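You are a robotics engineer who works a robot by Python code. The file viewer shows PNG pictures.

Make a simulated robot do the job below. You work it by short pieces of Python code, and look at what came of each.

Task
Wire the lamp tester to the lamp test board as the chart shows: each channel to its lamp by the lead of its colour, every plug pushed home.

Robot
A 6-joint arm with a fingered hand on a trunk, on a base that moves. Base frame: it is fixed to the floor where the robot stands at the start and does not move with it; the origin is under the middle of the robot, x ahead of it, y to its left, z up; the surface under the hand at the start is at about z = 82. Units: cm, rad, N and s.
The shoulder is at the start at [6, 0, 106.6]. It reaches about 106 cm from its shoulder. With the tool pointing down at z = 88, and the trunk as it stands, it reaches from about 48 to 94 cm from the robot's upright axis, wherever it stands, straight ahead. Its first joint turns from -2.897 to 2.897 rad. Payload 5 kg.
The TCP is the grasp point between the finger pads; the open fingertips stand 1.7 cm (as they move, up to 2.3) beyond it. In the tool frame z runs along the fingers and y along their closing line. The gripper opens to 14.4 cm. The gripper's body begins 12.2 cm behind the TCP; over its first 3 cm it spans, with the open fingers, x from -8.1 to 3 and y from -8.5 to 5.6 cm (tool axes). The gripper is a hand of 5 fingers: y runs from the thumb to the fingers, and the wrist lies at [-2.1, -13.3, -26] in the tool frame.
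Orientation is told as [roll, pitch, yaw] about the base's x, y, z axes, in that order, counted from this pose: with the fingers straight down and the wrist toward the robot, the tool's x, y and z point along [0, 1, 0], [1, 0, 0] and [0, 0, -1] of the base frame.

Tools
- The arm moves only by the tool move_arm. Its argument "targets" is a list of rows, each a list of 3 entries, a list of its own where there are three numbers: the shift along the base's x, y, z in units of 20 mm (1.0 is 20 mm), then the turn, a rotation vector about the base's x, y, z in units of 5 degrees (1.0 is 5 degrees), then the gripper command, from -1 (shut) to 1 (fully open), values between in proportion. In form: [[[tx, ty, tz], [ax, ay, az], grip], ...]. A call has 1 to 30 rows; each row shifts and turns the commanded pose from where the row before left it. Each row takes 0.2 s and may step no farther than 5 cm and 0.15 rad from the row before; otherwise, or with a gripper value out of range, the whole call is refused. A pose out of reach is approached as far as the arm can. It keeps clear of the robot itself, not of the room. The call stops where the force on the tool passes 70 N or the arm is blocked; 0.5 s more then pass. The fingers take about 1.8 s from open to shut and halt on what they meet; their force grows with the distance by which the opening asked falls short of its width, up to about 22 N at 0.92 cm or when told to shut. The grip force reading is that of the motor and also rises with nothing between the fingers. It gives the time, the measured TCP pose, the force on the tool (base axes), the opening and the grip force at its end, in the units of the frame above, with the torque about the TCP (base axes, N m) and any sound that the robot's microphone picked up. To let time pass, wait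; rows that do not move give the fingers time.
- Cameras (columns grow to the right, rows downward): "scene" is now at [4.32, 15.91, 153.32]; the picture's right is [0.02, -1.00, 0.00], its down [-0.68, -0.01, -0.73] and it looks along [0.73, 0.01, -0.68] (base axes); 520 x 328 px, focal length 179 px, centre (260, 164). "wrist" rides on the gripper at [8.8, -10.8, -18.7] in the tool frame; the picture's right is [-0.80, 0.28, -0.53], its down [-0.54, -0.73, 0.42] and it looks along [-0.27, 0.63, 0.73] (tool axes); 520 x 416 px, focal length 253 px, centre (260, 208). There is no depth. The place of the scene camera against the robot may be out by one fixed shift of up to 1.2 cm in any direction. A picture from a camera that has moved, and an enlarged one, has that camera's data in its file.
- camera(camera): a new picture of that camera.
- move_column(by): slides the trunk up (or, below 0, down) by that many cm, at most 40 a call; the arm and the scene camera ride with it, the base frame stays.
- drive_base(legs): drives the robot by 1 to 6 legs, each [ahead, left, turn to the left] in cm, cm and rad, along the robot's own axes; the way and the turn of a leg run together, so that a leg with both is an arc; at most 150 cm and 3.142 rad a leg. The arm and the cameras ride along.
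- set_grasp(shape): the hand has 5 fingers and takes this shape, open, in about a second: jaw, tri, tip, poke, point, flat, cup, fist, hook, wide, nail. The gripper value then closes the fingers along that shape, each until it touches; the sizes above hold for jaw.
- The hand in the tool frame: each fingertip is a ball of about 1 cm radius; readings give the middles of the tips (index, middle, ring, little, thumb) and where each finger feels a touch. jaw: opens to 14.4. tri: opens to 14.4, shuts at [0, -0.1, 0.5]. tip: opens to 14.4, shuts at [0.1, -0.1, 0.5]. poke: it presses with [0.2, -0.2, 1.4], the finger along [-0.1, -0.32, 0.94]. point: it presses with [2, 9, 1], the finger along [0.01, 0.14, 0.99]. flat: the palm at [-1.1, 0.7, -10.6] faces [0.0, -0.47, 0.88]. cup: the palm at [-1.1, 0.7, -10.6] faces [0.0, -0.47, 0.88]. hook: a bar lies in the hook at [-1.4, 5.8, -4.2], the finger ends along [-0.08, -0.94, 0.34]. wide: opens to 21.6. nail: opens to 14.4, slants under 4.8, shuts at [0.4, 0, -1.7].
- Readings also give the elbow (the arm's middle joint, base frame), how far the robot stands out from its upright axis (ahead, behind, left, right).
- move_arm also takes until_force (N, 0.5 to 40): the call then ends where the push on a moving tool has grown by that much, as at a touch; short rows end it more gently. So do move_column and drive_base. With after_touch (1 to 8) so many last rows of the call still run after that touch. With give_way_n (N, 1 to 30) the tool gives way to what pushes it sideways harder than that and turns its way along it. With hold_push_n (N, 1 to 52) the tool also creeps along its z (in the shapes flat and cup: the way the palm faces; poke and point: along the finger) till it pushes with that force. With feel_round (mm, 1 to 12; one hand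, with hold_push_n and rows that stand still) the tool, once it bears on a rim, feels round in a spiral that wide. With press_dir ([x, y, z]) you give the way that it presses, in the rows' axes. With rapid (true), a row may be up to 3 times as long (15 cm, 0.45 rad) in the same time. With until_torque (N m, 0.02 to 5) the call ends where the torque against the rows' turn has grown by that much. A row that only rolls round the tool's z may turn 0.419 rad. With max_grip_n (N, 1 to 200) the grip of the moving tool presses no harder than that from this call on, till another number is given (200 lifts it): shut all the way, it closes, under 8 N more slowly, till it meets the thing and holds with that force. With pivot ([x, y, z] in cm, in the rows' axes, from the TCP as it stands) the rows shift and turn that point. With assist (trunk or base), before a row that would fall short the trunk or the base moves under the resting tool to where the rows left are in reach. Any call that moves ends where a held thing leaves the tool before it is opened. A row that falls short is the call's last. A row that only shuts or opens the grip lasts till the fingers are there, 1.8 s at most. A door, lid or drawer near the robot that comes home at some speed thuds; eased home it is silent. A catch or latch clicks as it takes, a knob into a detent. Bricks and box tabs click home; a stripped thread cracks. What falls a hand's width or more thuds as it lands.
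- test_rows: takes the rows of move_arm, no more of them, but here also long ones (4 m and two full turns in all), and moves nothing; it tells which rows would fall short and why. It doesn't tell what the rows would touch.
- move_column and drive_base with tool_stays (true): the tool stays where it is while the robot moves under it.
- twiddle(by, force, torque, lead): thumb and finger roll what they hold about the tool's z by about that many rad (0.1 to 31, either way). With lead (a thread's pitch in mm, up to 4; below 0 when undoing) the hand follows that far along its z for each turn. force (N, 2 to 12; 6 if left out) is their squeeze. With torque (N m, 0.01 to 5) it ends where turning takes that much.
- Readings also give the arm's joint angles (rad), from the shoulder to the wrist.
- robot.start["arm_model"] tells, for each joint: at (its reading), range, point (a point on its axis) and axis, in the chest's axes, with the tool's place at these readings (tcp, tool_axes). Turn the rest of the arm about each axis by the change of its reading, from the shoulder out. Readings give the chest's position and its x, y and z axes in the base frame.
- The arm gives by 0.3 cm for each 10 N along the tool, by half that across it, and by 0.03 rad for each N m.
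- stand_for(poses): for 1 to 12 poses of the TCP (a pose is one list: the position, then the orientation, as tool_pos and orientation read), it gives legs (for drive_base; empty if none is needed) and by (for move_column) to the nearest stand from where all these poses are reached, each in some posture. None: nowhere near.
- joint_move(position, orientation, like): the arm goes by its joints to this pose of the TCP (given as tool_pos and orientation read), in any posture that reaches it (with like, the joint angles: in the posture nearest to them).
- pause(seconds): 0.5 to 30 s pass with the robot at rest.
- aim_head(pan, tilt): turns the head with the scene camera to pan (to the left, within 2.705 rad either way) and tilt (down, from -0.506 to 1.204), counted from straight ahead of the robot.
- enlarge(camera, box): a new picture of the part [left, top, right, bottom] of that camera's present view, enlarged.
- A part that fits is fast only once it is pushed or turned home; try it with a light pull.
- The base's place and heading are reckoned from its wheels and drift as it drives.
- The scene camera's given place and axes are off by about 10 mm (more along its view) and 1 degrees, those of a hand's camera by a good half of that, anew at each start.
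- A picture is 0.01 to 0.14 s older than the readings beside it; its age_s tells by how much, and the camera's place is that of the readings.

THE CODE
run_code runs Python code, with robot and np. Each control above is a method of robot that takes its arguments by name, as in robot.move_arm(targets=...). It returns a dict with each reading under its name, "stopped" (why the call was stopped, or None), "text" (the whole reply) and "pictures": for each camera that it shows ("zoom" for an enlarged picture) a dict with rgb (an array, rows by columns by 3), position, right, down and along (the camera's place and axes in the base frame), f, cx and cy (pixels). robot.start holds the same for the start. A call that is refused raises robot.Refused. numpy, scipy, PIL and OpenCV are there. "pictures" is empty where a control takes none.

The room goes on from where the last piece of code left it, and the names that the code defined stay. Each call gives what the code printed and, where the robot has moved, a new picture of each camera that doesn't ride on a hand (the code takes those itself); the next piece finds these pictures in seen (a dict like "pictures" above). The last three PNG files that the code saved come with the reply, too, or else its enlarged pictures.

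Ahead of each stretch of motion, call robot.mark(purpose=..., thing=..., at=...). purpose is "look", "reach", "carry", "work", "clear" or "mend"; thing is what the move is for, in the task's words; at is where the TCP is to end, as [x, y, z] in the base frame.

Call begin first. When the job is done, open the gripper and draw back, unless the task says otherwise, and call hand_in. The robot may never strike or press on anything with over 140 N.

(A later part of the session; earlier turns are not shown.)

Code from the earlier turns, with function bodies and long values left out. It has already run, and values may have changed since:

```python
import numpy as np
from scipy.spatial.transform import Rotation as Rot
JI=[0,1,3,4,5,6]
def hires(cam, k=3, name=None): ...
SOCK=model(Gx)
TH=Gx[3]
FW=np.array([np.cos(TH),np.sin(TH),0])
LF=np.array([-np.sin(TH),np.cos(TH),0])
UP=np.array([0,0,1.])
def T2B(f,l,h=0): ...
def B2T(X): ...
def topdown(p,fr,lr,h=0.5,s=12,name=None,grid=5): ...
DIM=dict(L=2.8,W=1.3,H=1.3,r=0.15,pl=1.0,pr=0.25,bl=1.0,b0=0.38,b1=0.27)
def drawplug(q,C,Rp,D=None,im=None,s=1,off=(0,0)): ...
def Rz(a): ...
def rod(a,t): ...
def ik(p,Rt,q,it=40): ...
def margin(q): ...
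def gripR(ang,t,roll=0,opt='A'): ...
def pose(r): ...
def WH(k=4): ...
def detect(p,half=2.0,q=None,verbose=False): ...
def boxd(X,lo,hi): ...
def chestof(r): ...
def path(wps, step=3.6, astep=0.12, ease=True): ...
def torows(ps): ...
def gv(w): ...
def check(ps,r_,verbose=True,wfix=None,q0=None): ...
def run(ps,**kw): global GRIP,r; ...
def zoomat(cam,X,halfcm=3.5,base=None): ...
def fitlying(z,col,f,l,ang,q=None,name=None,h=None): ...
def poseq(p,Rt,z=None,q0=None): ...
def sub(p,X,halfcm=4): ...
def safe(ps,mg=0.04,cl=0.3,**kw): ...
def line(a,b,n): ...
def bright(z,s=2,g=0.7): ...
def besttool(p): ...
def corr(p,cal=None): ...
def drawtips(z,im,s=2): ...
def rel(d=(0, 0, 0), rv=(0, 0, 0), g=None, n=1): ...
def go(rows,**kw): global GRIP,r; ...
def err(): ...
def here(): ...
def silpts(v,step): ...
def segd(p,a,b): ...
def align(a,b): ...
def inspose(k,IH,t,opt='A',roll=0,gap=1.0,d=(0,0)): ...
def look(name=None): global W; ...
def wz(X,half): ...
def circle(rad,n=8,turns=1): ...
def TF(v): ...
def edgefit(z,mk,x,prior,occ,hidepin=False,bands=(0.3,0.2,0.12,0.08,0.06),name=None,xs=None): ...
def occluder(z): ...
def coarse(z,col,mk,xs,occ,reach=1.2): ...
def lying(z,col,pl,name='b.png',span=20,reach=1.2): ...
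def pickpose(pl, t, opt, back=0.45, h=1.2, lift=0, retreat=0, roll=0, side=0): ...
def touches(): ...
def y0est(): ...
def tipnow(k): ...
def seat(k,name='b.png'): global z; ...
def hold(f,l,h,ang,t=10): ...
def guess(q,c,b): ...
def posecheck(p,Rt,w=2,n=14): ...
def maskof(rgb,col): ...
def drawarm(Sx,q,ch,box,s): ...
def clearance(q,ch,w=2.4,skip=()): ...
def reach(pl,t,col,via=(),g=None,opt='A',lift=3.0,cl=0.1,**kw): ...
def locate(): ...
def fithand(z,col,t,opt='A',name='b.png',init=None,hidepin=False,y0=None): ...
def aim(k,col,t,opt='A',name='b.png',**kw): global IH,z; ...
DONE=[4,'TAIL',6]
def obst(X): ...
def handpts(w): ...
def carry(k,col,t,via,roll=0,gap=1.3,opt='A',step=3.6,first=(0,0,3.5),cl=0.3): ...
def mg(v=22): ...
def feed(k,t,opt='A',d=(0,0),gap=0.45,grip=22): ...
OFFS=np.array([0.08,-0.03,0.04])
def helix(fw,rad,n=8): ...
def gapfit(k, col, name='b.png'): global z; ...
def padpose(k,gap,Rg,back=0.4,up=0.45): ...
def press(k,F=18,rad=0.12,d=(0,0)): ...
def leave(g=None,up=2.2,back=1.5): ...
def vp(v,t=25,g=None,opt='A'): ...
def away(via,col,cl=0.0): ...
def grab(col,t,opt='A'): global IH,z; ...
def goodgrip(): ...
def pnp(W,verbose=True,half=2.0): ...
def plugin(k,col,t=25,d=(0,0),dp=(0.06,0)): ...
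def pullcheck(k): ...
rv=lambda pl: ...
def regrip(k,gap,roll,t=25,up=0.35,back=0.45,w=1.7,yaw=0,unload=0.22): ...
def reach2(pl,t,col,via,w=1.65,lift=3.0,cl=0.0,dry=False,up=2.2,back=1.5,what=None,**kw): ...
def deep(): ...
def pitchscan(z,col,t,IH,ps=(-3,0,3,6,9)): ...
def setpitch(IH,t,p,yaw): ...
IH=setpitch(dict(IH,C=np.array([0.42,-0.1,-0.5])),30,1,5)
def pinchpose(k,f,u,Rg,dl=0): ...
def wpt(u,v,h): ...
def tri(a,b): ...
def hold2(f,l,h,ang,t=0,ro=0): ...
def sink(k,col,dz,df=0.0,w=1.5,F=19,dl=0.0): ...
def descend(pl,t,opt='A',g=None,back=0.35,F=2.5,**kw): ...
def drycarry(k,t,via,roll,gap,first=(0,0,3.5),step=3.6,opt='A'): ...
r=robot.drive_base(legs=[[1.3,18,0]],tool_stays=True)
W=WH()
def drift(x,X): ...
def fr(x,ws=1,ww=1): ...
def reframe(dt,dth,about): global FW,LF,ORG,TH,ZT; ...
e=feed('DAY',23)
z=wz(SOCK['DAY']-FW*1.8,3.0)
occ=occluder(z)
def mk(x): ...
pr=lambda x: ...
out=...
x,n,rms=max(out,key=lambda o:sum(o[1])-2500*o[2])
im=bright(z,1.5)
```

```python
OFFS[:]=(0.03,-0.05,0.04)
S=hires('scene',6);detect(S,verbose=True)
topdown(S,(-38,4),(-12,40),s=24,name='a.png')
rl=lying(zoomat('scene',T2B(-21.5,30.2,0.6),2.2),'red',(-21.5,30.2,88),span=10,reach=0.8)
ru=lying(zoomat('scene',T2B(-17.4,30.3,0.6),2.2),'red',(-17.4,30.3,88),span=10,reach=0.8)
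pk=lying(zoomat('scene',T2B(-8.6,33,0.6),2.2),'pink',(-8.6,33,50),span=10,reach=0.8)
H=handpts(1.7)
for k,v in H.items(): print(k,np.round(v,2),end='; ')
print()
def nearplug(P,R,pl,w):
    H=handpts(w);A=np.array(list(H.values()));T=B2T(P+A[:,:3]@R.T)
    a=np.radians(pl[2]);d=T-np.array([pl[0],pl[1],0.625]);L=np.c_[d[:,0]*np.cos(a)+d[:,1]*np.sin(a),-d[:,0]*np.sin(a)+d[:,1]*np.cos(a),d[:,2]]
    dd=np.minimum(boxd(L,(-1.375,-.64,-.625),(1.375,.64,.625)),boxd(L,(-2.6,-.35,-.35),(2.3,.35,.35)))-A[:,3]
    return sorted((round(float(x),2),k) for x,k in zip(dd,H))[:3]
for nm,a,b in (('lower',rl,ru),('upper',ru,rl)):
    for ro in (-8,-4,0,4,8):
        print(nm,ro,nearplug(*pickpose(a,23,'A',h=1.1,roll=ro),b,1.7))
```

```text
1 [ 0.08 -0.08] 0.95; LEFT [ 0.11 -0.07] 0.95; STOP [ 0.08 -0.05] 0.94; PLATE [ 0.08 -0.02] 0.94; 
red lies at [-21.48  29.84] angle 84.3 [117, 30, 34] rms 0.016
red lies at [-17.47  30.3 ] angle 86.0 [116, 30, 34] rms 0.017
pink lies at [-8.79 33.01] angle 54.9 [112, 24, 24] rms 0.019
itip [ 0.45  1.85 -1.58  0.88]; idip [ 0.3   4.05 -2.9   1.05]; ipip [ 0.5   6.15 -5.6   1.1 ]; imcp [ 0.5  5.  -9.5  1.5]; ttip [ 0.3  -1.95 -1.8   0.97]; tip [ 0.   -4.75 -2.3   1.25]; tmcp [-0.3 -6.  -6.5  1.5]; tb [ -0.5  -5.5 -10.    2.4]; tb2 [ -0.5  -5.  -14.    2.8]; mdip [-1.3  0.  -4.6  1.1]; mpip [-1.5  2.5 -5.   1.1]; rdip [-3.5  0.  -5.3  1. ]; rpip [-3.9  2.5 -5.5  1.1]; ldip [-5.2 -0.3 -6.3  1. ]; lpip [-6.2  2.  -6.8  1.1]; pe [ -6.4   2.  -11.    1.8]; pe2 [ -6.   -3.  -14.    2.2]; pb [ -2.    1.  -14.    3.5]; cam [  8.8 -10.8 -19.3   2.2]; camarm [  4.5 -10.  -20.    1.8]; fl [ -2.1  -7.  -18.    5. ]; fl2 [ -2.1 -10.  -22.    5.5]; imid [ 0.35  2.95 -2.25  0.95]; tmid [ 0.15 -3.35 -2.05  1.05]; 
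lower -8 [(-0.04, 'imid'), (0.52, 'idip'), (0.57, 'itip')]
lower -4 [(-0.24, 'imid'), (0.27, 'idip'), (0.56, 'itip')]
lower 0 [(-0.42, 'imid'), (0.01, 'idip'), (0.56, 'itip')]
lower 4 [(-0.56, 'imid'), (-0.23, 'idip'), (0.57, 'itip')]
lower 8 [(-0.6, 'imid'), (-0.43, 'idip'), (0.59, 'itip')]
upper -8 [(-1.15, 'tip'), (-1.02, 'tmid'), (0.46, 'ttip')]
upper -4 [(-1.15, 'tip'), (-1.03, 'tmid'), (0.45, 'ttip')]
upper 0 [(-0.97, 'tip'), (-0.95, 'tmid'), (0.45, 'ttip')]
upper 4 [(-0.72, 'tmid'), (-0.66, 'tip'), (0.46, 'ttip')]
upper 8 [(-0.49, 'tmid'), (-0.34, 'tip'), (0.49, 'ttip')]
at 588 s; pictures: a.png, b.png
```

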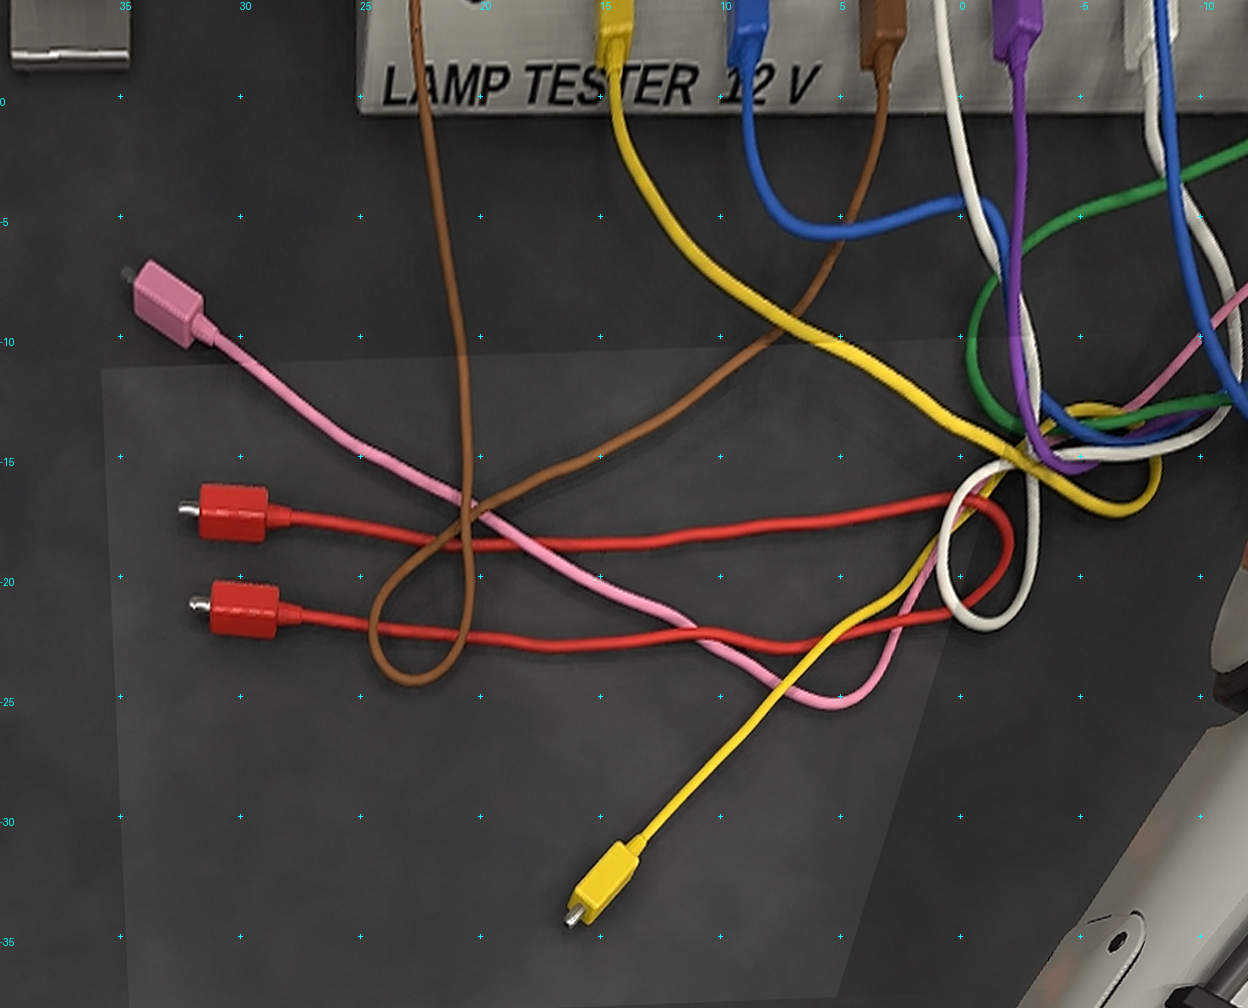

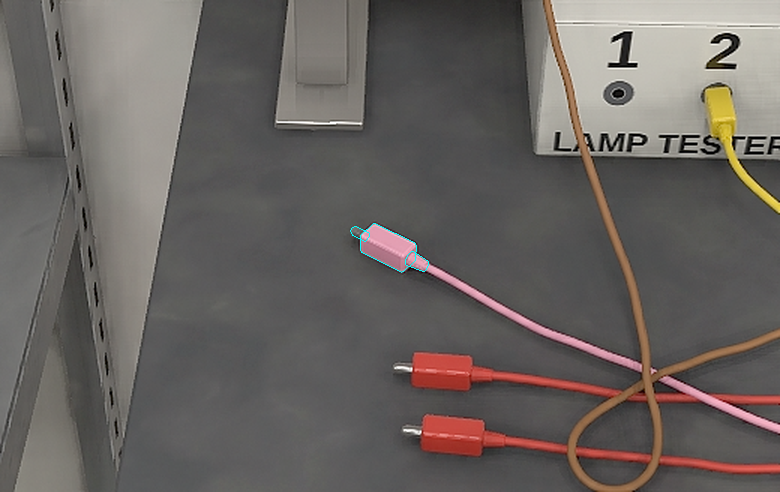

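```python
for yaw in (0,-12,-20,-28):
  for ro in (-8,-4,0):
    P,R=pickpose((rl[0],rl[1],rl[2]+yaw),23,'A',h=1.1,roll=ro,back=0,side=0.1)
    a=np.radians(rl[2]);P=P-0.5*(FW*np.cos(a)+LF*np.sin(a))
    o,Rc=chestof(r);q0=np.zeros(7);q0[JI]=[0,-.1,2.3,.5,.37,-.4];q,ok=ik(Rc.T@(P-o),Rc.T@R,q0)
    print(yaw,ro,nearplug(P,R,ru,1.8),'own',nearplug(P,R,rl,1.8)[:2],ok,q[JI].round(2),'%.2f'%margin(q))
```

```text
0 -8 [(-0.0, 'imid'), (0.55, 'idip'), (0.62, 'itip')] own [(0.32, 'itip'), (0.43, 'ttip')] True [-0.04 -0.16  2.46  1.59  0.24 -1.36] 0.11
0 -4 [(-0.2, 'imid'), (0.29, 'idip'), (0.61, 'itip')] own [(0.33, 'itip'), (0.44, 'ttip')] True [-0.03 -0.14  2.41  1.14  0.27 -0.91] 0.15
0 0 [(-0.37, 'imid'), (0.03, 'idip'), (0.61, 'itip')] own [(0.33, 'itip'), (0.44, 'ttip')] True [-0.03 -0.12  2.36  0.83  0.33 -0.62] 0.21
-12 -8 [(0.33, 'imid'), (0.67, 'itip'), (0.73, 'idip')] own [(0.3, 'itip'), (0.42, 'ttip')] True [-0.17 -0.19  2.5   1.04 -0.07 -0.43] 0.07
-12 -4 [(0.2, 'imid'), (0.45, 'idip'), (0.66, 'itip')] own [(0.31, 'itip'), (0.42, 'ttip')] True [-0.15 -0.18  2.45 -0.27  0.07  0.81] 0.12
-12 0 [(0.09, 'imid'), (0.17, 'idip'), (0.66, 'itip')] own [(0.31, 'itip'), (0.42, 'ttip')] True [-0.13 -0.16  2.4   0.08  0.18  0.42] 0.16
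-20 -8 [(0.56, 'imid'), (0.79, 'itip'), (0.84, 'idip')] own [(0.24, 'itip'), (0.36, 'ttip')] True [-0.26 -0.2   2.5   1.59 -0.27 -0.73] 0.07
-20 -4 [(0.38, 'imid'), (0.58, 'idip'), (0.78, 'itip')] own [(0.25, 'itip'), (0.36, 'ttip')] True [-0.23 -0.19  2.46 -1.22  0.22  1.84] 0.11
-20 0 [(0.22, 'imid'), (0.33, 'idip'), (0.78, 'itip')] own [(0.25, 'itip'), (0.36, 'ttip')] True [-0.2  -0.17  2.42 -0.73  0.24  1.35] 0.15
-28 -8 [(0.74, 'imid'), (0.96, 'itip'), (1.09, 'idip')] own [(0.15, 'itip'), (0.26, 'ttip')] True [-0.35 -0.18  2.48 -1.59  0.46  2.24] 0.08
-28 -4 [(0.58, 'imid'), (0.86, 'idip'), (0.95, 'itip')] own [(0.15, 'itip'), (0.27, 'ttip')] True [-0.32 -0.18  2.45 -1.35  0.41  2.02] 0.12
-28 0 [(0.45, 'imid'), (0.66, 'idip'), (0.95, 'itip')] own [(0.15, 'itip'), (0.27, 'ttip')] True [-0.28 -0.17  2.41 -1.06  0.38  1.76] 0.15
at 588 s; pictures: none, as the robot has not moved
```

```python
hl=(rl[0],rl[1],rl[2]-22)
for via in ([(-9,-22,17,5,22,8),(-18,-4,16,20,20,10),(-22,18,11,45,18,8)],[(-9,-22,17,5,22,8),(-18,-4,16,20,20,8),(-22,18,11,40,20,4)]):
    reach2(hl,23,'red',via,w=1.65,dry=True,roll=0,back=1.5)
```

```text
rows 24 ik True margin 0.19 maxdq 0.20 min|q6| 0.35 end [-0.23 -0.23  2.38 -0.66  0.35  1.25] clear [(-0.0, 'plug', 'itip'), (0.8, 'board', 'itip'), (0.8, 'plug', 'ttip'), (0.9, 'board', 'ttip')]
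rows 24 ik True margin 0.19 maxdq 0.20 min|q6| 0.35 end [-0.23 -0.23  2.38 -0.66  0.35  1.25] clear [(-0.0, 'plug', 'itip'), (0.8, 'board', 'itip'), (0.8, 'plug', 'ttip'), (0.9, 'board', 'ttip')]
at 588 s; pictures: none, as the robot has not moved
```

```python
reach2(hl,23,'red',[(-9,-22,17,5,22,8),(-18,-4,16,20,20,8),(-22,18,11,40,20,4)],w=1.65,roll=0,back=1.5,cl=-0.1)
rlw=lying(zoomat('wrist',T2B(rl[0],rl[1],0.6),4),'red',rl,span=10,reach=0.8)
ruw=lying(zoomat('wrist',T2B(ru[0],ru[1],0.6),4),'red',ru,span=10,reach=0.8,name='c.png')
```

```text
rows 24 ik True margin 0.19 maxdq 0.20 min|q6| 0.35 end [-0.23 -0.23  2.38 -0.66  0.35  1.25] clear [(-0.0, 'plug', 'itip'), (0.8, 'board', 'itip'), (0.8, 'plug', 'ttip'), (0.9, 'board', 'ttip')]
t 594.8 pos [66.55, 53.03, 84.71] ori [0.399, -0.004, -0.343] F [-0.3, 0.0, -0.1] T [-0.03, 0.04, 0.0] w 2.08 gf 0.0 stop None
  table frame [-21.7  29.6   2.6] miss [-0.18 -0.1   0.11] [-4. -3. -5.] q [-0.22, -0.236, 0.0, 2.388, -0.672, 0.351, 1.267]
pnp ['STOP', 'PLATE'] shift [ 0.03 -0.03  0.07] rot [ 0.2 -0.2 -0.2] rms 0.13
red lies at [-21.48  29.85] angle 84.1 [73, 10, 33] rms 0.017
red lies at [-17.5   30.31] angle 85.5 [116, 17, 34] rms 0.016
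at 595 s; pictures: scene, a.png, b.png, c.png
```

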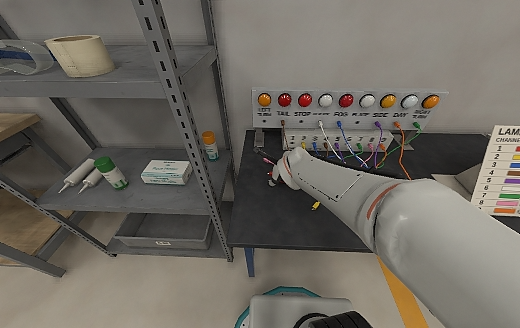

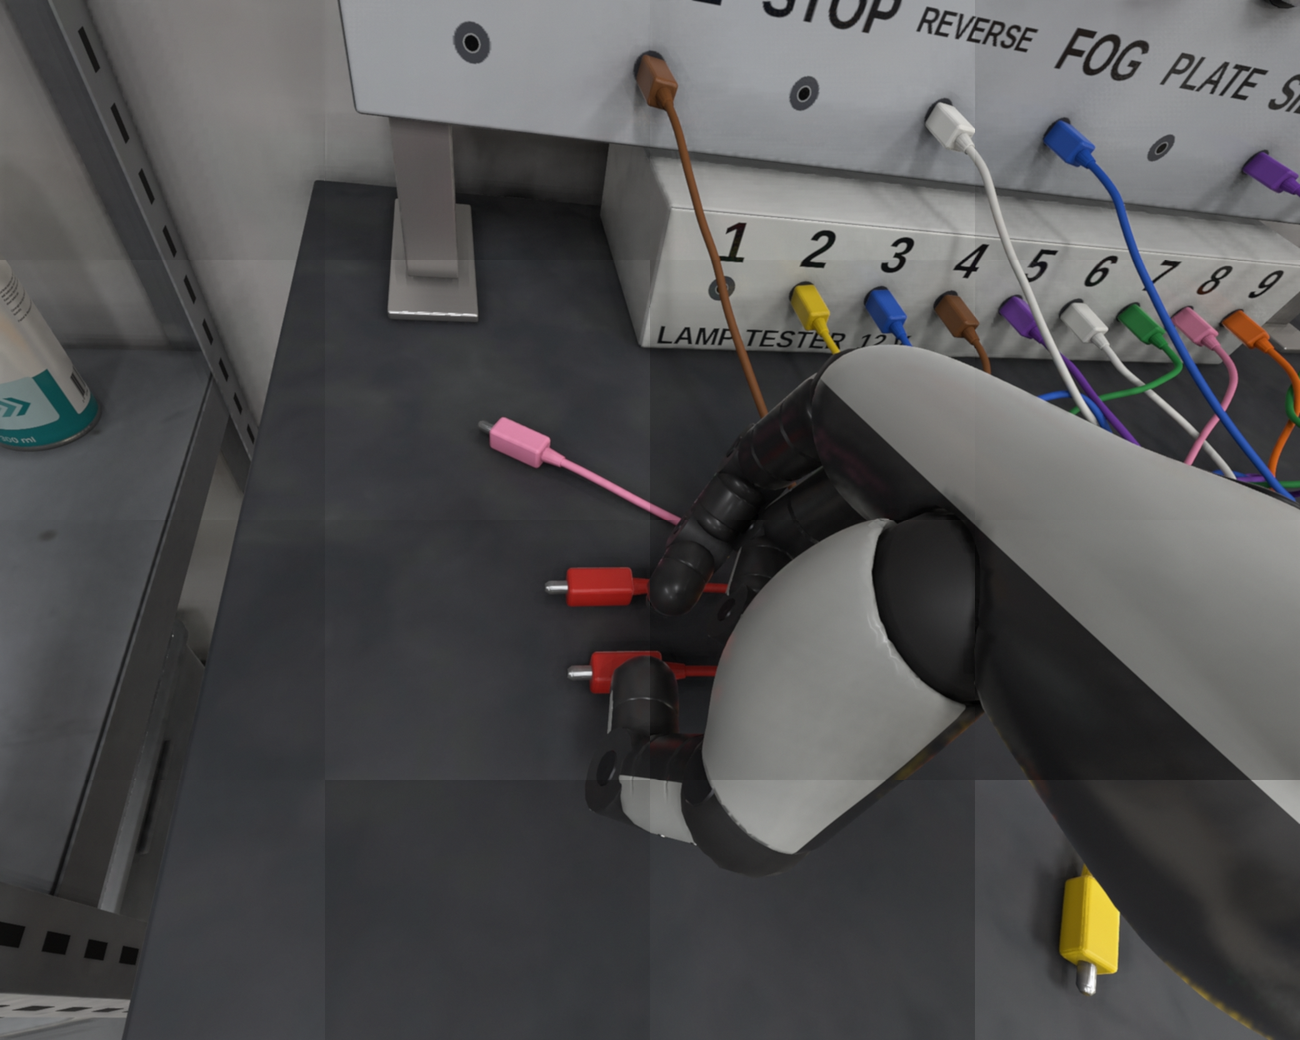

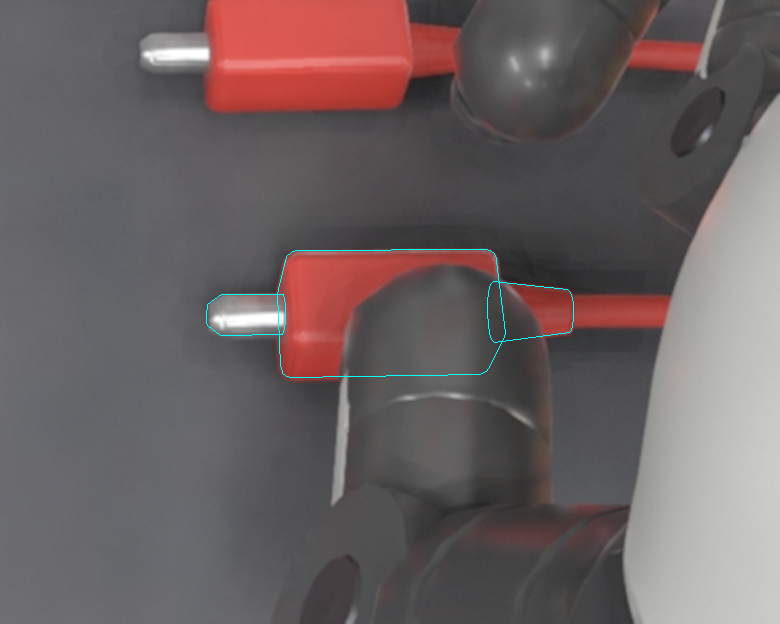

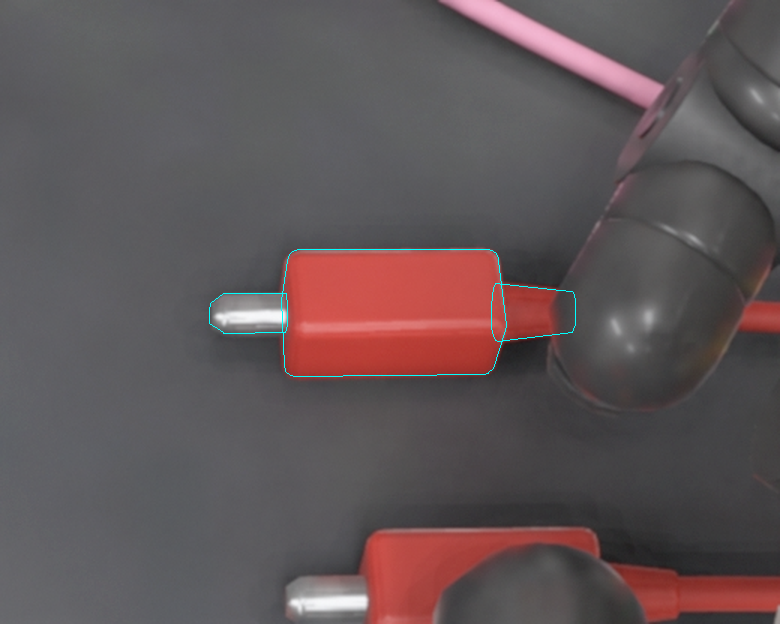

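```python
rl=rlw;ru=ruw;a=np.radians(rl[2]);bk=0.38
hl=(rl[0]-bk*np.cos(a),rl[1]-bk*np.sin(a),rl[2]-21)
P,R=pickpose(hl,23,'A',h=1.1,roll=-1,back=0,side=0.05);print(nearplug(P,R,ru,1.9),nearplug(P,R,rl,1.9))
descend(hl,23,back=0,F=4,roll=-1,side=0.05,g=gv(1.9));print(deep())
z=zoomat('wrist',pose(r)[0],4);bright(z,1.5).save('a.png')
```

```text
[(0.16, 'imid'), (0.39, 'idip'), (0.65, 'itip')] [(0.33, 'itip'), (0.35, 'ttip'), (1.17, 'mdip')]
rows 10 ik True margin 0.14 maxdq 0.07 min|q6| 0.23 end [-0.22 -0.16  2.43 -0.96  0.23  1.61] clear [(0.7, 'table', 'idip'), (1.3, 'table', 'rpip'), (1.4, 'table', 'rdip'), (1.5, 'table', 'mdip')]
t 597.3 pos [66.99, 53.2, 81.42] ori [0.404, -0.017, -0.323] F [-0.4, 0.4, 1.1] T [-0.01, 0.04, 0.0] w 2.01 gf 0.0 stop stopped in row 8: the force on the tool changed by as much as was asked; the commanded pose now lies on the row's line, as far along as the tool got
  table frame [-21.24  29.7   -0.69] miss [0.11 0.01 0.46] [ 3. -0.  0.] q [-0.213, -0.168, 0.0, 2.421, -0.892, 0.237, 1.531]
  pinch [-21.45  29.48   1.01] touches [(4, array([-23.46,  30.17,  -0.19]))] [0.36, 2.02, -1.65] [0.26, -2.1, -1.74]
1.0133399920836155
at 597 s; pictures: scene, a.png
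```

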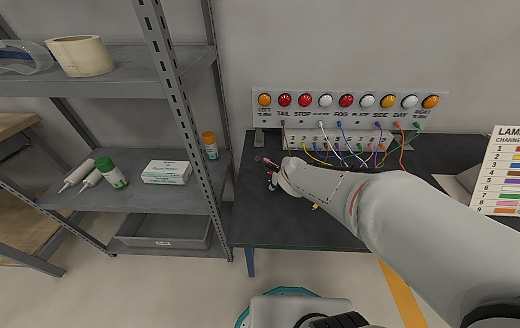

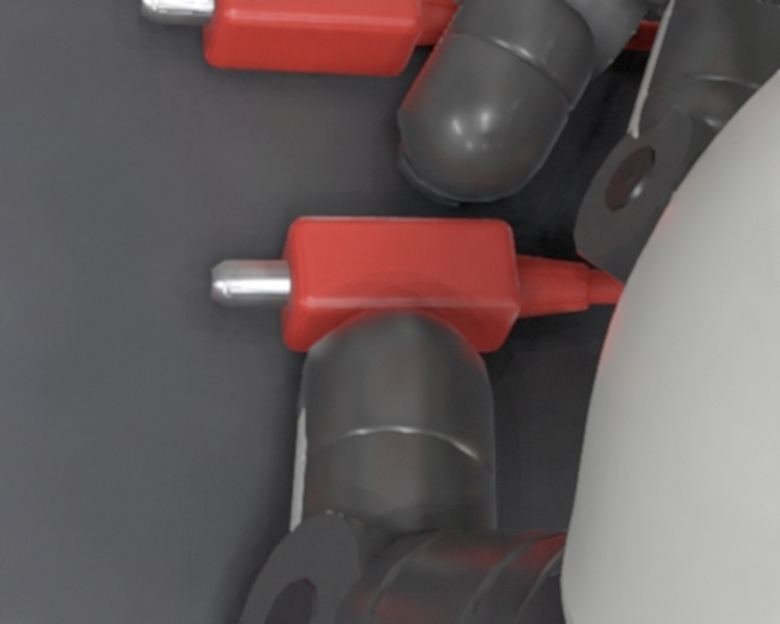

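```python
grab('red',23);print(r['gripper_width'],r['grasp_force'])
```

```text
t 599.0 pos [66.95, 53.09, 81.4] ori [0.404, -0.017, -0.323] F [-0.9, 0.0, 0.6] T [-0.01, -0.01, -0.01] w 0.86 gf 9.7 stop None
  pinch [-21.5   29.37   0.99] tips [0.38, 1.31, -1.62] [0.28, -1.61, -1.84] touch [[0.26, 0.52, -1.64], None, None, None, [0.53, -0.71, -1.68]] ['mean force: [-0.16, 0.12, 1.01]']
  touches [(0, array([-21.04,  29.02,   0.91])), (4, array([-22.04,  29.78,   1.03]))]
in hand: centre [ 0.51 -0.08 -1.04] tip [ 2.61 -0.43 -0.14] roll,pitch,yaw [0.5 0.1 8.7] [46, 28, 36] rms 0.022
0.86 9.7
at 599 s; pictures: scene, b.png
```

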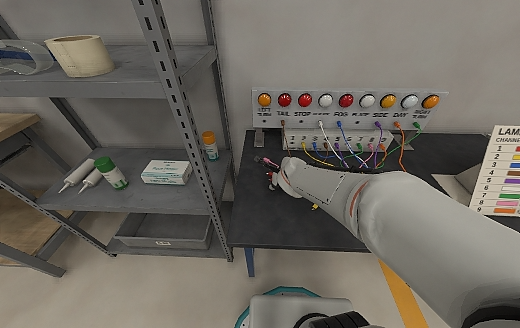

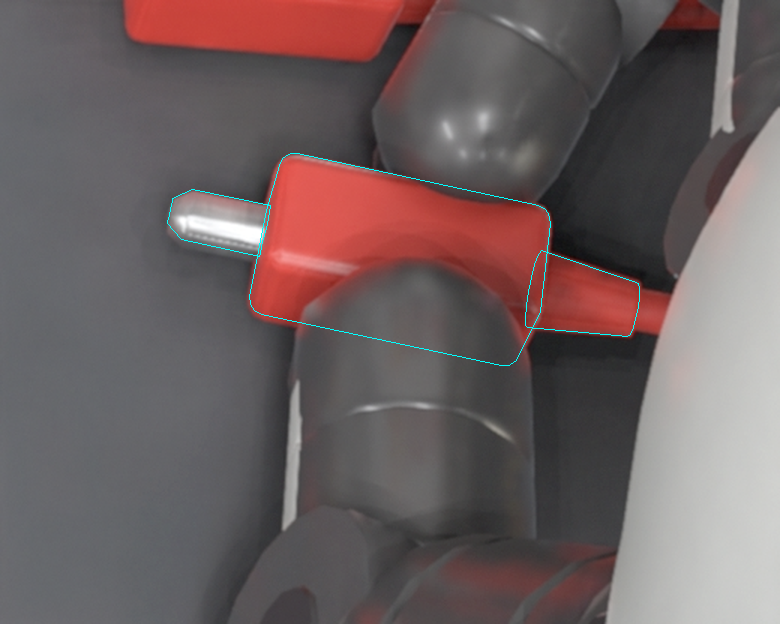

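```python
def homecl(k,t,ro,IHx=None,w=0.7,n=4):
    IHx=IH if IHx is None else IHx
    A=inspose(k,IHx,t,roll=ro,gap=-0.95);o,Rc=chestof(r);q0=np.zeros(7);q0[JI]=[-0.3,0.5,1.45,-1.3,1.4,1.9];q,ok=ik(Rc.T@(A[0]-o),Rc.T@A[1],q0)
    return ok,round(margin(q),2),clearance(q,(o,Rc),w)[:n]
for ro in (-12,-9,-6,-3,0): print(ro,homecl(1,23,ro,n=6))
for via in ([(-25.5,28.5,3.0,58,23,4),(-28.5,25.5,5.5,48,22,8),(-25,19,10,28,20,8),(-15,17,10.5,5,22,2),(-9,18.5,7.5,-5,23,-5)],
            [(-25,28.5,3.0,55,23,2),(-27.5,26,5.5,42,22,6),(-24,19,10,22,20,6),(-15,17,10.5,2,22,2),(-9,18.5,7.5,-5,23,-5)]):
    ps=drycarry(1,23,via,-6,1.3,first=(-0.8,-0.2,1.6),step=3.0)
```

```text
-12 (True, np.float64(1.01), [(-0.5, 'lamp', 'cam'), (0.4, 'tester', 'tip'), (0.6, 'tester', 'tmid'), (0.7, 'tester', 'ttip'), (1.0, 'tester', 'itip'), (1.2, 'plug', 'idip')])
-9 (True, np.float64(1.01), [(-0.8, 'lamp', 'cam'), (0.4, 'tester', 'tip'), (0.6, 'tester', 'tmid'), (0.7, 'tester', 'ttip'), (1.0, 'plug', 'idip'), (1.0, 'tester', 'itip')])
-6 (True, np.float64(1.01), [(-0.8, 'lamp', 'cam'), (0.4, 'tester', 'tip'), (0.6, 'tester', 'tmid'), (0.7, 'tester', 'ttip'), (0.8, 'plug', 'idip'), (1.0, 'tester', 'itip')])
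-3 (True, np.float64(1.01), [(-0.4, 'lamp', 'cam'), (0.4, 'tester', 'tip'), (0.6, 'plug', 'idip'), (0.6, 'tester', 'tmid'), (0.7, 'tester', 'ttip'), (1.0, 'tester', 'itip')])
0 (True, np.float64(1.02), [(0.2, 'lamp', 'cam'), (0.4, 'plug', 'idip'), (0.4, 'tester', 'tip'), (0.6, 'tester', 'tmid'), (0.7, 'tester', 'ttip'), (1.0, 'tester', 'itip')])
rows 17 ik True margin 0.12 maxdq 0.18 min|q6| 0.24 end [-0.33  0.53  1.47 -1.35  1.58  2.03] clear [(1.1, 'table', 'idip'), (1.3, 'plug', 'idip'), (1.4, 'lamp', 'cam'), (1.8, 'plug', 'imid')]
    at home: closed [(-0.8, 'lamp', 'cam'), (0.4, 'tester', 'tip')] open [(-0.8, 'lamp', 'cam'), (0.5, 'tester', 'tip')] margin 1.01
rows 17 ik True margin 0.12 maxdq 0.16 min|q6| 0.24 end [-0.33  0.53  1.47 -1.35  1.58  2.03] clear [(1.1, 'table', 'idip'), (1.3, 'plug', 'idip'), (1.4, 'lamp', 'cam'), (1.8, 'plug', 'imid')]
    at home: closed [(-0.8, 'lamp', 'cam'), (0.4, 'tester', 'tip')] open [(-0.8, 'lamp', 'cam'), (0.5, 'tester', 'tip')] margin 1.01
at 599 s; pictures: none, as the robot has not moved
```

```python
def handat(k,yaw,t,ro,gap,IHx=None,d=(0,0)):
    IHx=IH if IHx is None else IHx
    Rg=gripR(np.radians(yaw),np.radians(t),np.radians(ro));return SOCK[k]-FW*gap+LF*d[0]+UP*d[1]-Rg@IHx['tip'],Rg
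def clat(P,Rg,w=0.7,n=4):
    o,Rc=chestof(r);q0=np.zeros(7);q0[JI]=[-0.3,0.5,1.45,-1.3,1.4,1.9];q,ok=ik(Rc.T@(P-o),Rc.T@Rg,q0)
    seen_=set();out=[]
    for c in clearance(q,(o,Rc),w):
        if c[2] in('itip','ttip','tmid','imid'): continue
        out.append(c)
    return out[:n]
for yaw in (0,-3,-6):
  for t in (23,26):
    for ro in (-9,-5,0):
        P,Rg=handat(1,yaw,t,ro,-0.95);ax=TF(Rg@IH['R'][:,0])
        print(yaw,t,ro,'plug yaw %.1f pitch %.1f'%(np.degrees(ax[1]),np.degrees(ax[2])),'cam',B2T(P+Rg@[8.8,-10.8,-19.3]).round(1),clat(P,Rg))
```

```text
0 23 -9 plug yaw 8.5 pitch -1.5 cam [-0.8 34.2 22.5] [(0.7, 'lamp', 'cam'), (0.8, 'plug', 'idip'), (1.1, 'tester', 'tip'), (1.2, 'tester', 'idip')]
0 23 -5 plug yaw 8.6 pitch -0.9 cam [-0.8 32.9 23.4] [(0.5, 'plug', 'idip'), (0.8, 'lamp', 'cam'), (1.1, 'tester', 'tip'), (1.2, 'tester', 'idip')]
0 23 0 plug yaw 8.7 pitch -0.1 cam [-0.8 31.2 24.3] [(0.1, 'plug', 'idip'), (1.1, 'tester', 'tip'), (1.2, 'tester', 'idip'), (1.6, 'lamp', 'cam')]
0 26 -9 plug yaw 9.0 pitch 1.5 cam [-1.9 34.2 22.3] [(0.6, 'plug', 'idip'), (1.1, 'tester', 'tip'), (1.3, 'tester', 'idip'), (1.8, 'lamp', 'cam')]
0 26 -5 plug yaw 8.9 pitch 2.1 cam [-1.9 32.9 23.2] [(0.3, 'plug', 'idip'), (1.1, 'tester', 'tip'), (1.3, 'tester', 'idip'), (1.9, 'lamp', 'cam')]
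0 26 0 plug yaw 8.7 pitch 2.9 cam [-1.9 31.2 24.2] [(-0.1, 'plug', 'idip'), (1.1, 'tester', 'tip'), (1.3, 'tester', 'idip'), (1.8, 'plug', 'mpip')]
-3 23 -9 plug yaw 5.6 pitch -1.5 cam [-0.1 34.2 22.5] [(0.0, 'lamp', 'cam'), (0.8, 'plug', 'idip'), (0.8, 'tester', 'tip'), (1.4, 'tester', 'idip')]
-3 23 -5 plug yaw 5.6 pitch -0.9 cam [-0.2 32.9 23.4] [(0.2, 'lamp', 'cam'), (0.5, 'plug', 'idip'), (0.8, 'tester', 'tip'), (1.4, 'tester', 'idip')]
-3 23 0 plug yaw 5.7 pitch -0.1 cam [-0.3 31.2 24.3] [(0.2, 'plug', 'idip'), (0.8, 'tester', 'tip'), (1.1, 'lamp', 'cam'), (1.4, 'tester', 'idip')]
-3 26 -9 plug yaw 6.0 pitch 1.5 cam [-1.2 34.3 22.3] [(0.7, 'plug', 'idip'), (0.9, 'tester', 'tip'), (1.1, 'lamp', 'cam'), (1.5, 'tester', 'idip')]
-3 26 -5 plug yaw 5.9 pitch 2.1 cam [-1.3 33.  23.2] [(0.4, 'plug', 'idip'), (0.9, 'tester', 'tip'), (1.2, 'lamp', 'cam'), (1.5, 'tester', 'idip')]
-3 26 0 plug yaw 5.7 pitch 2.9 cam [-1.3 31.3 24.2] [(0.1, 'plug', 'idip'), (0.9, 'tester', 'tip'), (1.5, 'tester', 'idip'), (1.9, 'lamp', 'cam')]
-6 23 -9 plug yaw 2.6 pitch -1.5 cam [ 0.6 34.3 22.5] [(-0.7, 'lamp', 'cam'), (0.6, 'tester', 'tip'), (1.0, 'plug', 'idip'), (1.6, 'tester', 'idip')]
-6 23 -5 plug yaw 2.6 pitch -0.9 cam [ 0.4 33.  23.4] [(-0.4, 'lamp', 'cam'), (0.6, 'tester', 'tip'), (0.7, 'plug', 'idip'), (1.6, 'tester', 'idip')]
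-6 23 0 plug yaw 2.7 pitch -0.1 cam [ 0.3 31.3 24.3] [(0.3, 'plug', 'idip'), (0.6, 'lamp', 'cam'), (0.6, 'tester', 'tip'), (1.6, 'tester', 'idip')]
-6 26 -9 plug yaw 3.0 pitch 1.5 cam [-0.5 34.4 22.3] [(0.4, 'lamp', 'cam'), (0.7, 'tester', 'tip'), (0.8, 'plug', 'idip'), (1.7, 'tester', 'idip')]
-6 26 -5 plug yaw 2.9 pitch 2.1 cam [-0.6 33.1 23.2] [(0.5, 'plug', 'idip'), (0.6, 'lamp', 'cam'), (0.7, 'tester', 'tip'), (1.7, 'tester', 'idip')]
-6 26 0 plug yaw 2.7 pitch 2.9 cam [-0.8 31.4 24.2] [(0.2, 'plug', 'idip'), (0.7, 'tester', 'tip'), (1.4, 'lamp', 'cam'), (1.7, 'tester', 'idip')]
at 599 s; pictures: none, as the robot has not moved
```

```python
def carry2(k,col,t,A,via,first,step=3.0,cl=0.3,dry=False,pre=(2.5,0,1.0),**kw):
    P,R=pose(r)
    wp=[(P,R,-1),(P+FW*first[0]+LF*first[1]+UP*first[2],R,-1)]+[vp(v,t=t,g=-1) for v in via]+[(A[0]-FW*pre[0]+LF*pre[1]+UP*pre[2],A[1],-1),(*A,-1)]
    ps=path(wp,step=step)
    if dry: check(ps,r,wfix=0.7);return ps
    safe(ps,wfix=0.7,cl=cl)
    robot.mark(purpose='carry',thing='plug of the %s lead to %s'%(col,'channel %d'%k if isinstance(k,int) else 'the %s lamp'%k),at=(SOCK[k]+FW*0.9-A[1]@IH['tip']).tolist())
    run(ps,**kw);print('  touch',r['touch'])
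    look('a.png');return aim(k,col,t)
A=handat(1,-4,27,-7,1.5);print(clat(*handat(1,-4,27,-7,-0.95)))
e=carry2(1,'red',23,A,[(-25.3,28.5,3.0,55,23,2),(-28.2,25.8,5.5,42,22,6),(-24.5,19,10,22,21,6),(-15,17,10.5,4,24,1),(-9.5,18.3,7.8,-3,26,-5)],(-0.8,-0.2,1.6),pre=(2.3,-0.7,1.0),max_grip_n=mg(22))
print(TF(r['contact_force']),r['grasp_force'])
S=hires('scene',6);topdown(S,(-42,6),(-30,44),s=16,name='c.png')
```

```text
[(0.5, 'plug', 'idip'), (0.8, 'tester', 'tip'), (1.2, 'lamp', 'cam'), (1.6, 'tester', 'idip')]
rows 17 ik True margin 0.11 maxdq 0.16 min|q6| 0.24 end [-0.34  0.47  1.59 -1.38  1.44  2.13] clear [(1.0, 'plug', 'idip'), (1.1, 'table', 'idip'), (1.5, 'plug', 'imid'), (1.8, 'table', 'rdip')]
t 603.5 pos [85.57, 46.52, 85.27] ori [0.475, -0.121, -1.492] F [-0.2, -0.2, -0.4] T [-0.01, -0.02, -0.01] w 0.73 gf 9.5 stop None
  table frame [-3.83 20.4   3.16] miss [-0.04  0.03  0.13] [ 1. -4.  3.] q [-0.333, 0.456, 0.0, 1.607, -1.381, 1.429, 2.138]
  touch [[0.33, 0.56, -1.66], None, None, None, [0.36, -0.76, -1.57]]
pnp ['STOP', 'PLATE'] shift [ 0.11 -0.01 -0.03] rot [ 2.5  0.7 -1.5] rms 0.41
in hand: centre [ 0.53 -0.06 -0.99] tip [ 2.65 -0.39 -0.1 ] roll,pitch,yaw [ 0.8 -0.1  8. ] [47, 28, 34] rms 0.014
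pin tip from socket (f,l,h) [-1.33 -0.14  0.14] axis yaw 4.5 pitch 3.3
[-0.23 -0.17 -0.4 ] 9.5
at 604 s; pictures: scene, a.png, b.png, c.png
```

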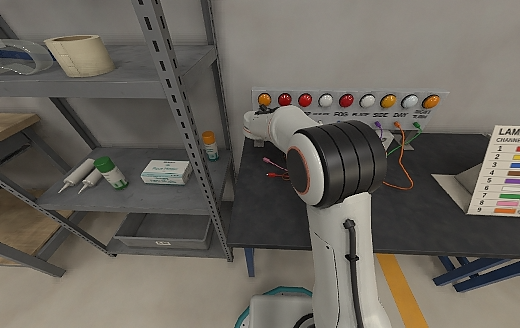

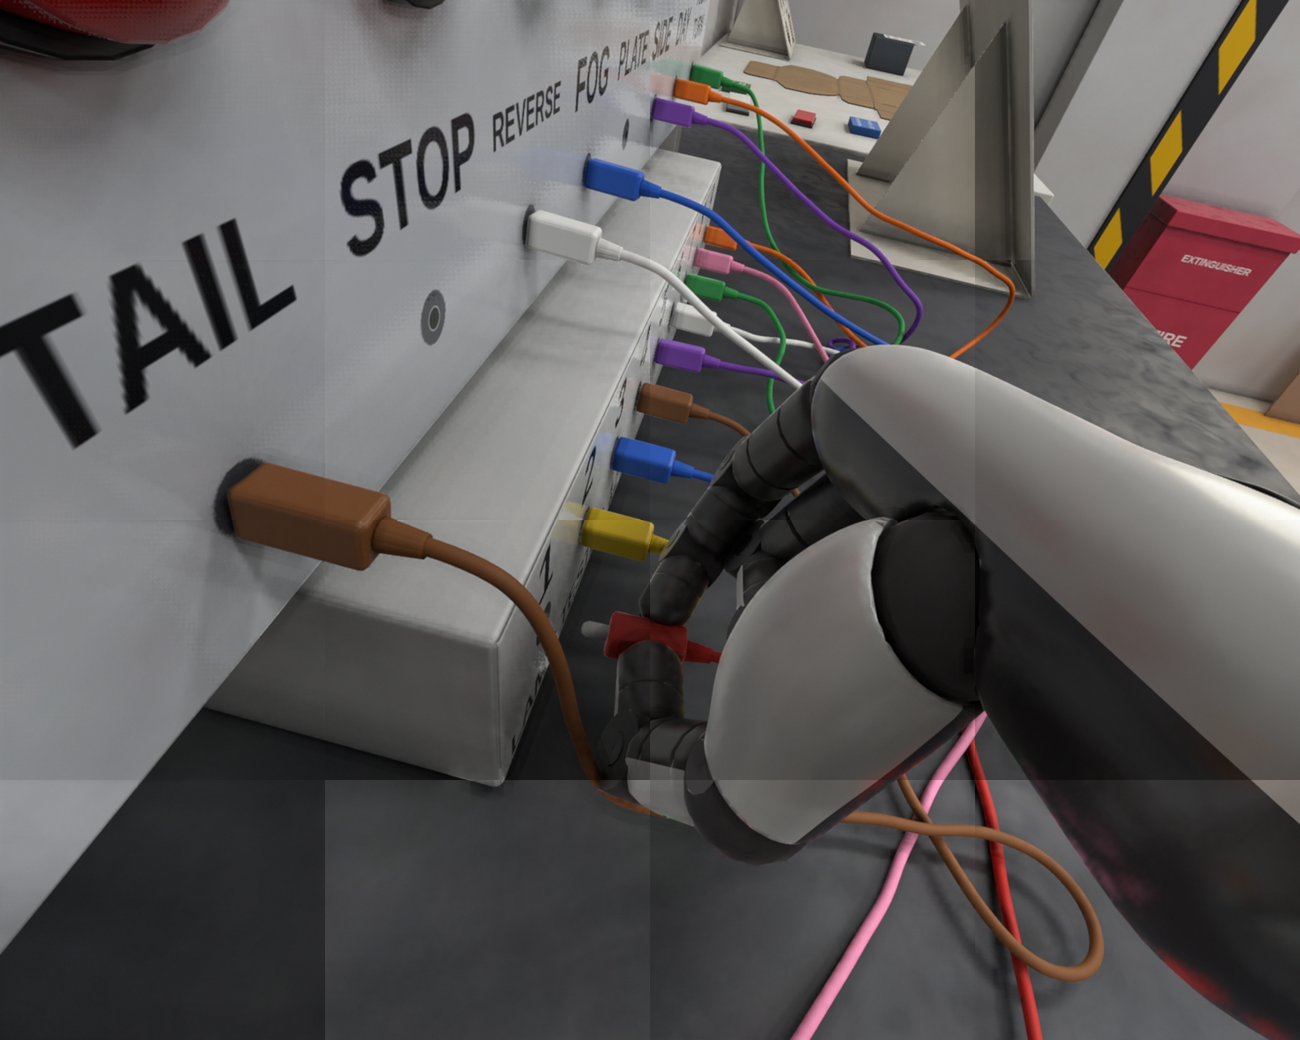

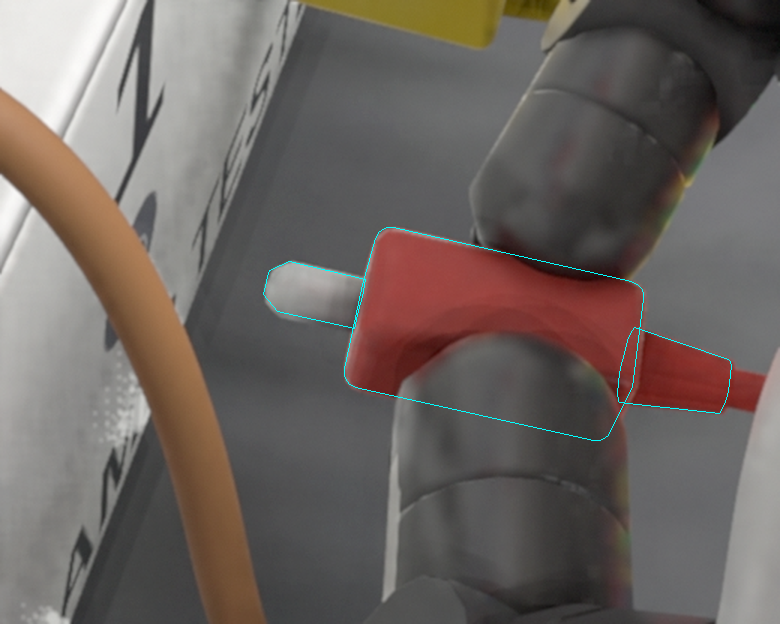

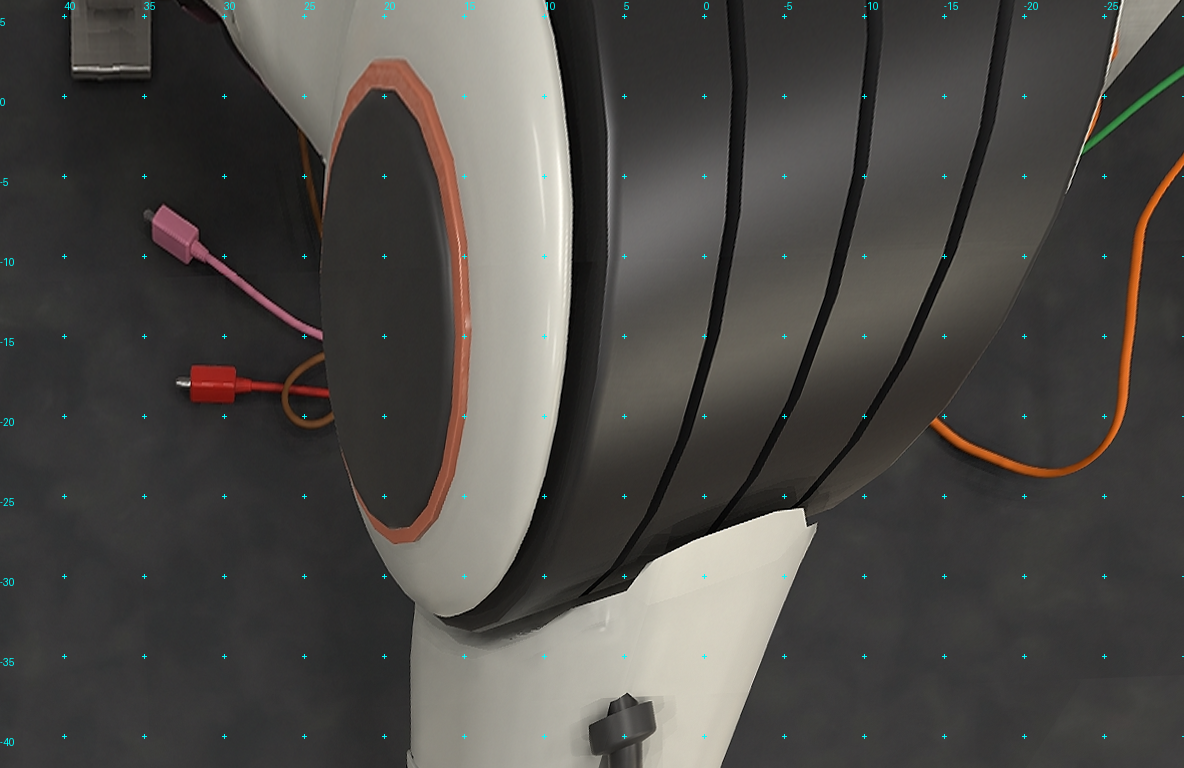

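```python
def feed2(k,d=(0,0),gap=0.45,grip=22,F=3.5):
    robot.mark(purpose='work',thing='plug into %s'%('channel %d'%k if isinstance(k,int) else 'the %s socket'%k),at=(SOCK[k]+FW*0.9-pose(r)[1]@IH['tip']).tolist())
    P,R=W['true'];Pg=SOCK[k]-FW*gap+LF*d[0]+UP*d[1]-R@IH['tip']
    n=max(2,int(np.ceil(np.linalg.norm(Pg-P)/0.5)))
    go(torows(line((P,R,-1),(Pg,R,-1),n))+rel((gap+0.6,0,0),n=8),until_force=F,max_grip_n=mg(grip))
    e=tipnow(k)+OFFS;print('  tip at',e,'F',TF(r['contact_force']),r['grasp_force']);return e
e=feed2(1,d=(0.0,0.0))
look('a.png');aim(1,'red',23,hidepin=True)
```

```text
t 605.7 pos [87.01, 46.93, 85.21] ori [0.475, -0.121, -1.492] F [-0.1, 0.4, 1.0] T [-0.06, 0.0, -0.01] w 0.72 gf 13.1 stop stopped in row 8: the force on the tool changed by as much as was asked; the commanded pose now lies on the row's line, as far along as the tool got
  pinch [-2.74 20.87  4.76] tips [0.5, 1.4, -1.55] [0.3, -1.52, -1.81] touch [[0.28, 0.61, -1.42], None, None, None, [0.33, -0.75, -1.5]] []
  tip at [0.02 0.13 0.1 ] F [-0.04  0.41  1.  ] 13.1
pnp ['STOP', 'PLATE'] shift [ 0.14 -0.02 -0.01] rot [ 2.1  0.6 -1.2] rms 0.37
in hand: centre [ 0.5  -0.02 -0.95] tip [ 2.62 -0.3  -0.04] roll,pitch,yaw [-0.3  0.2  6.9] [30, 27, 0] rms 0.009
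pin tip from socket (f,l,h) [0.18 0.04 0.03] axis yaw 3.4 pitch 3.1
at 606 s; pictures: scene, a.png, b.png
```

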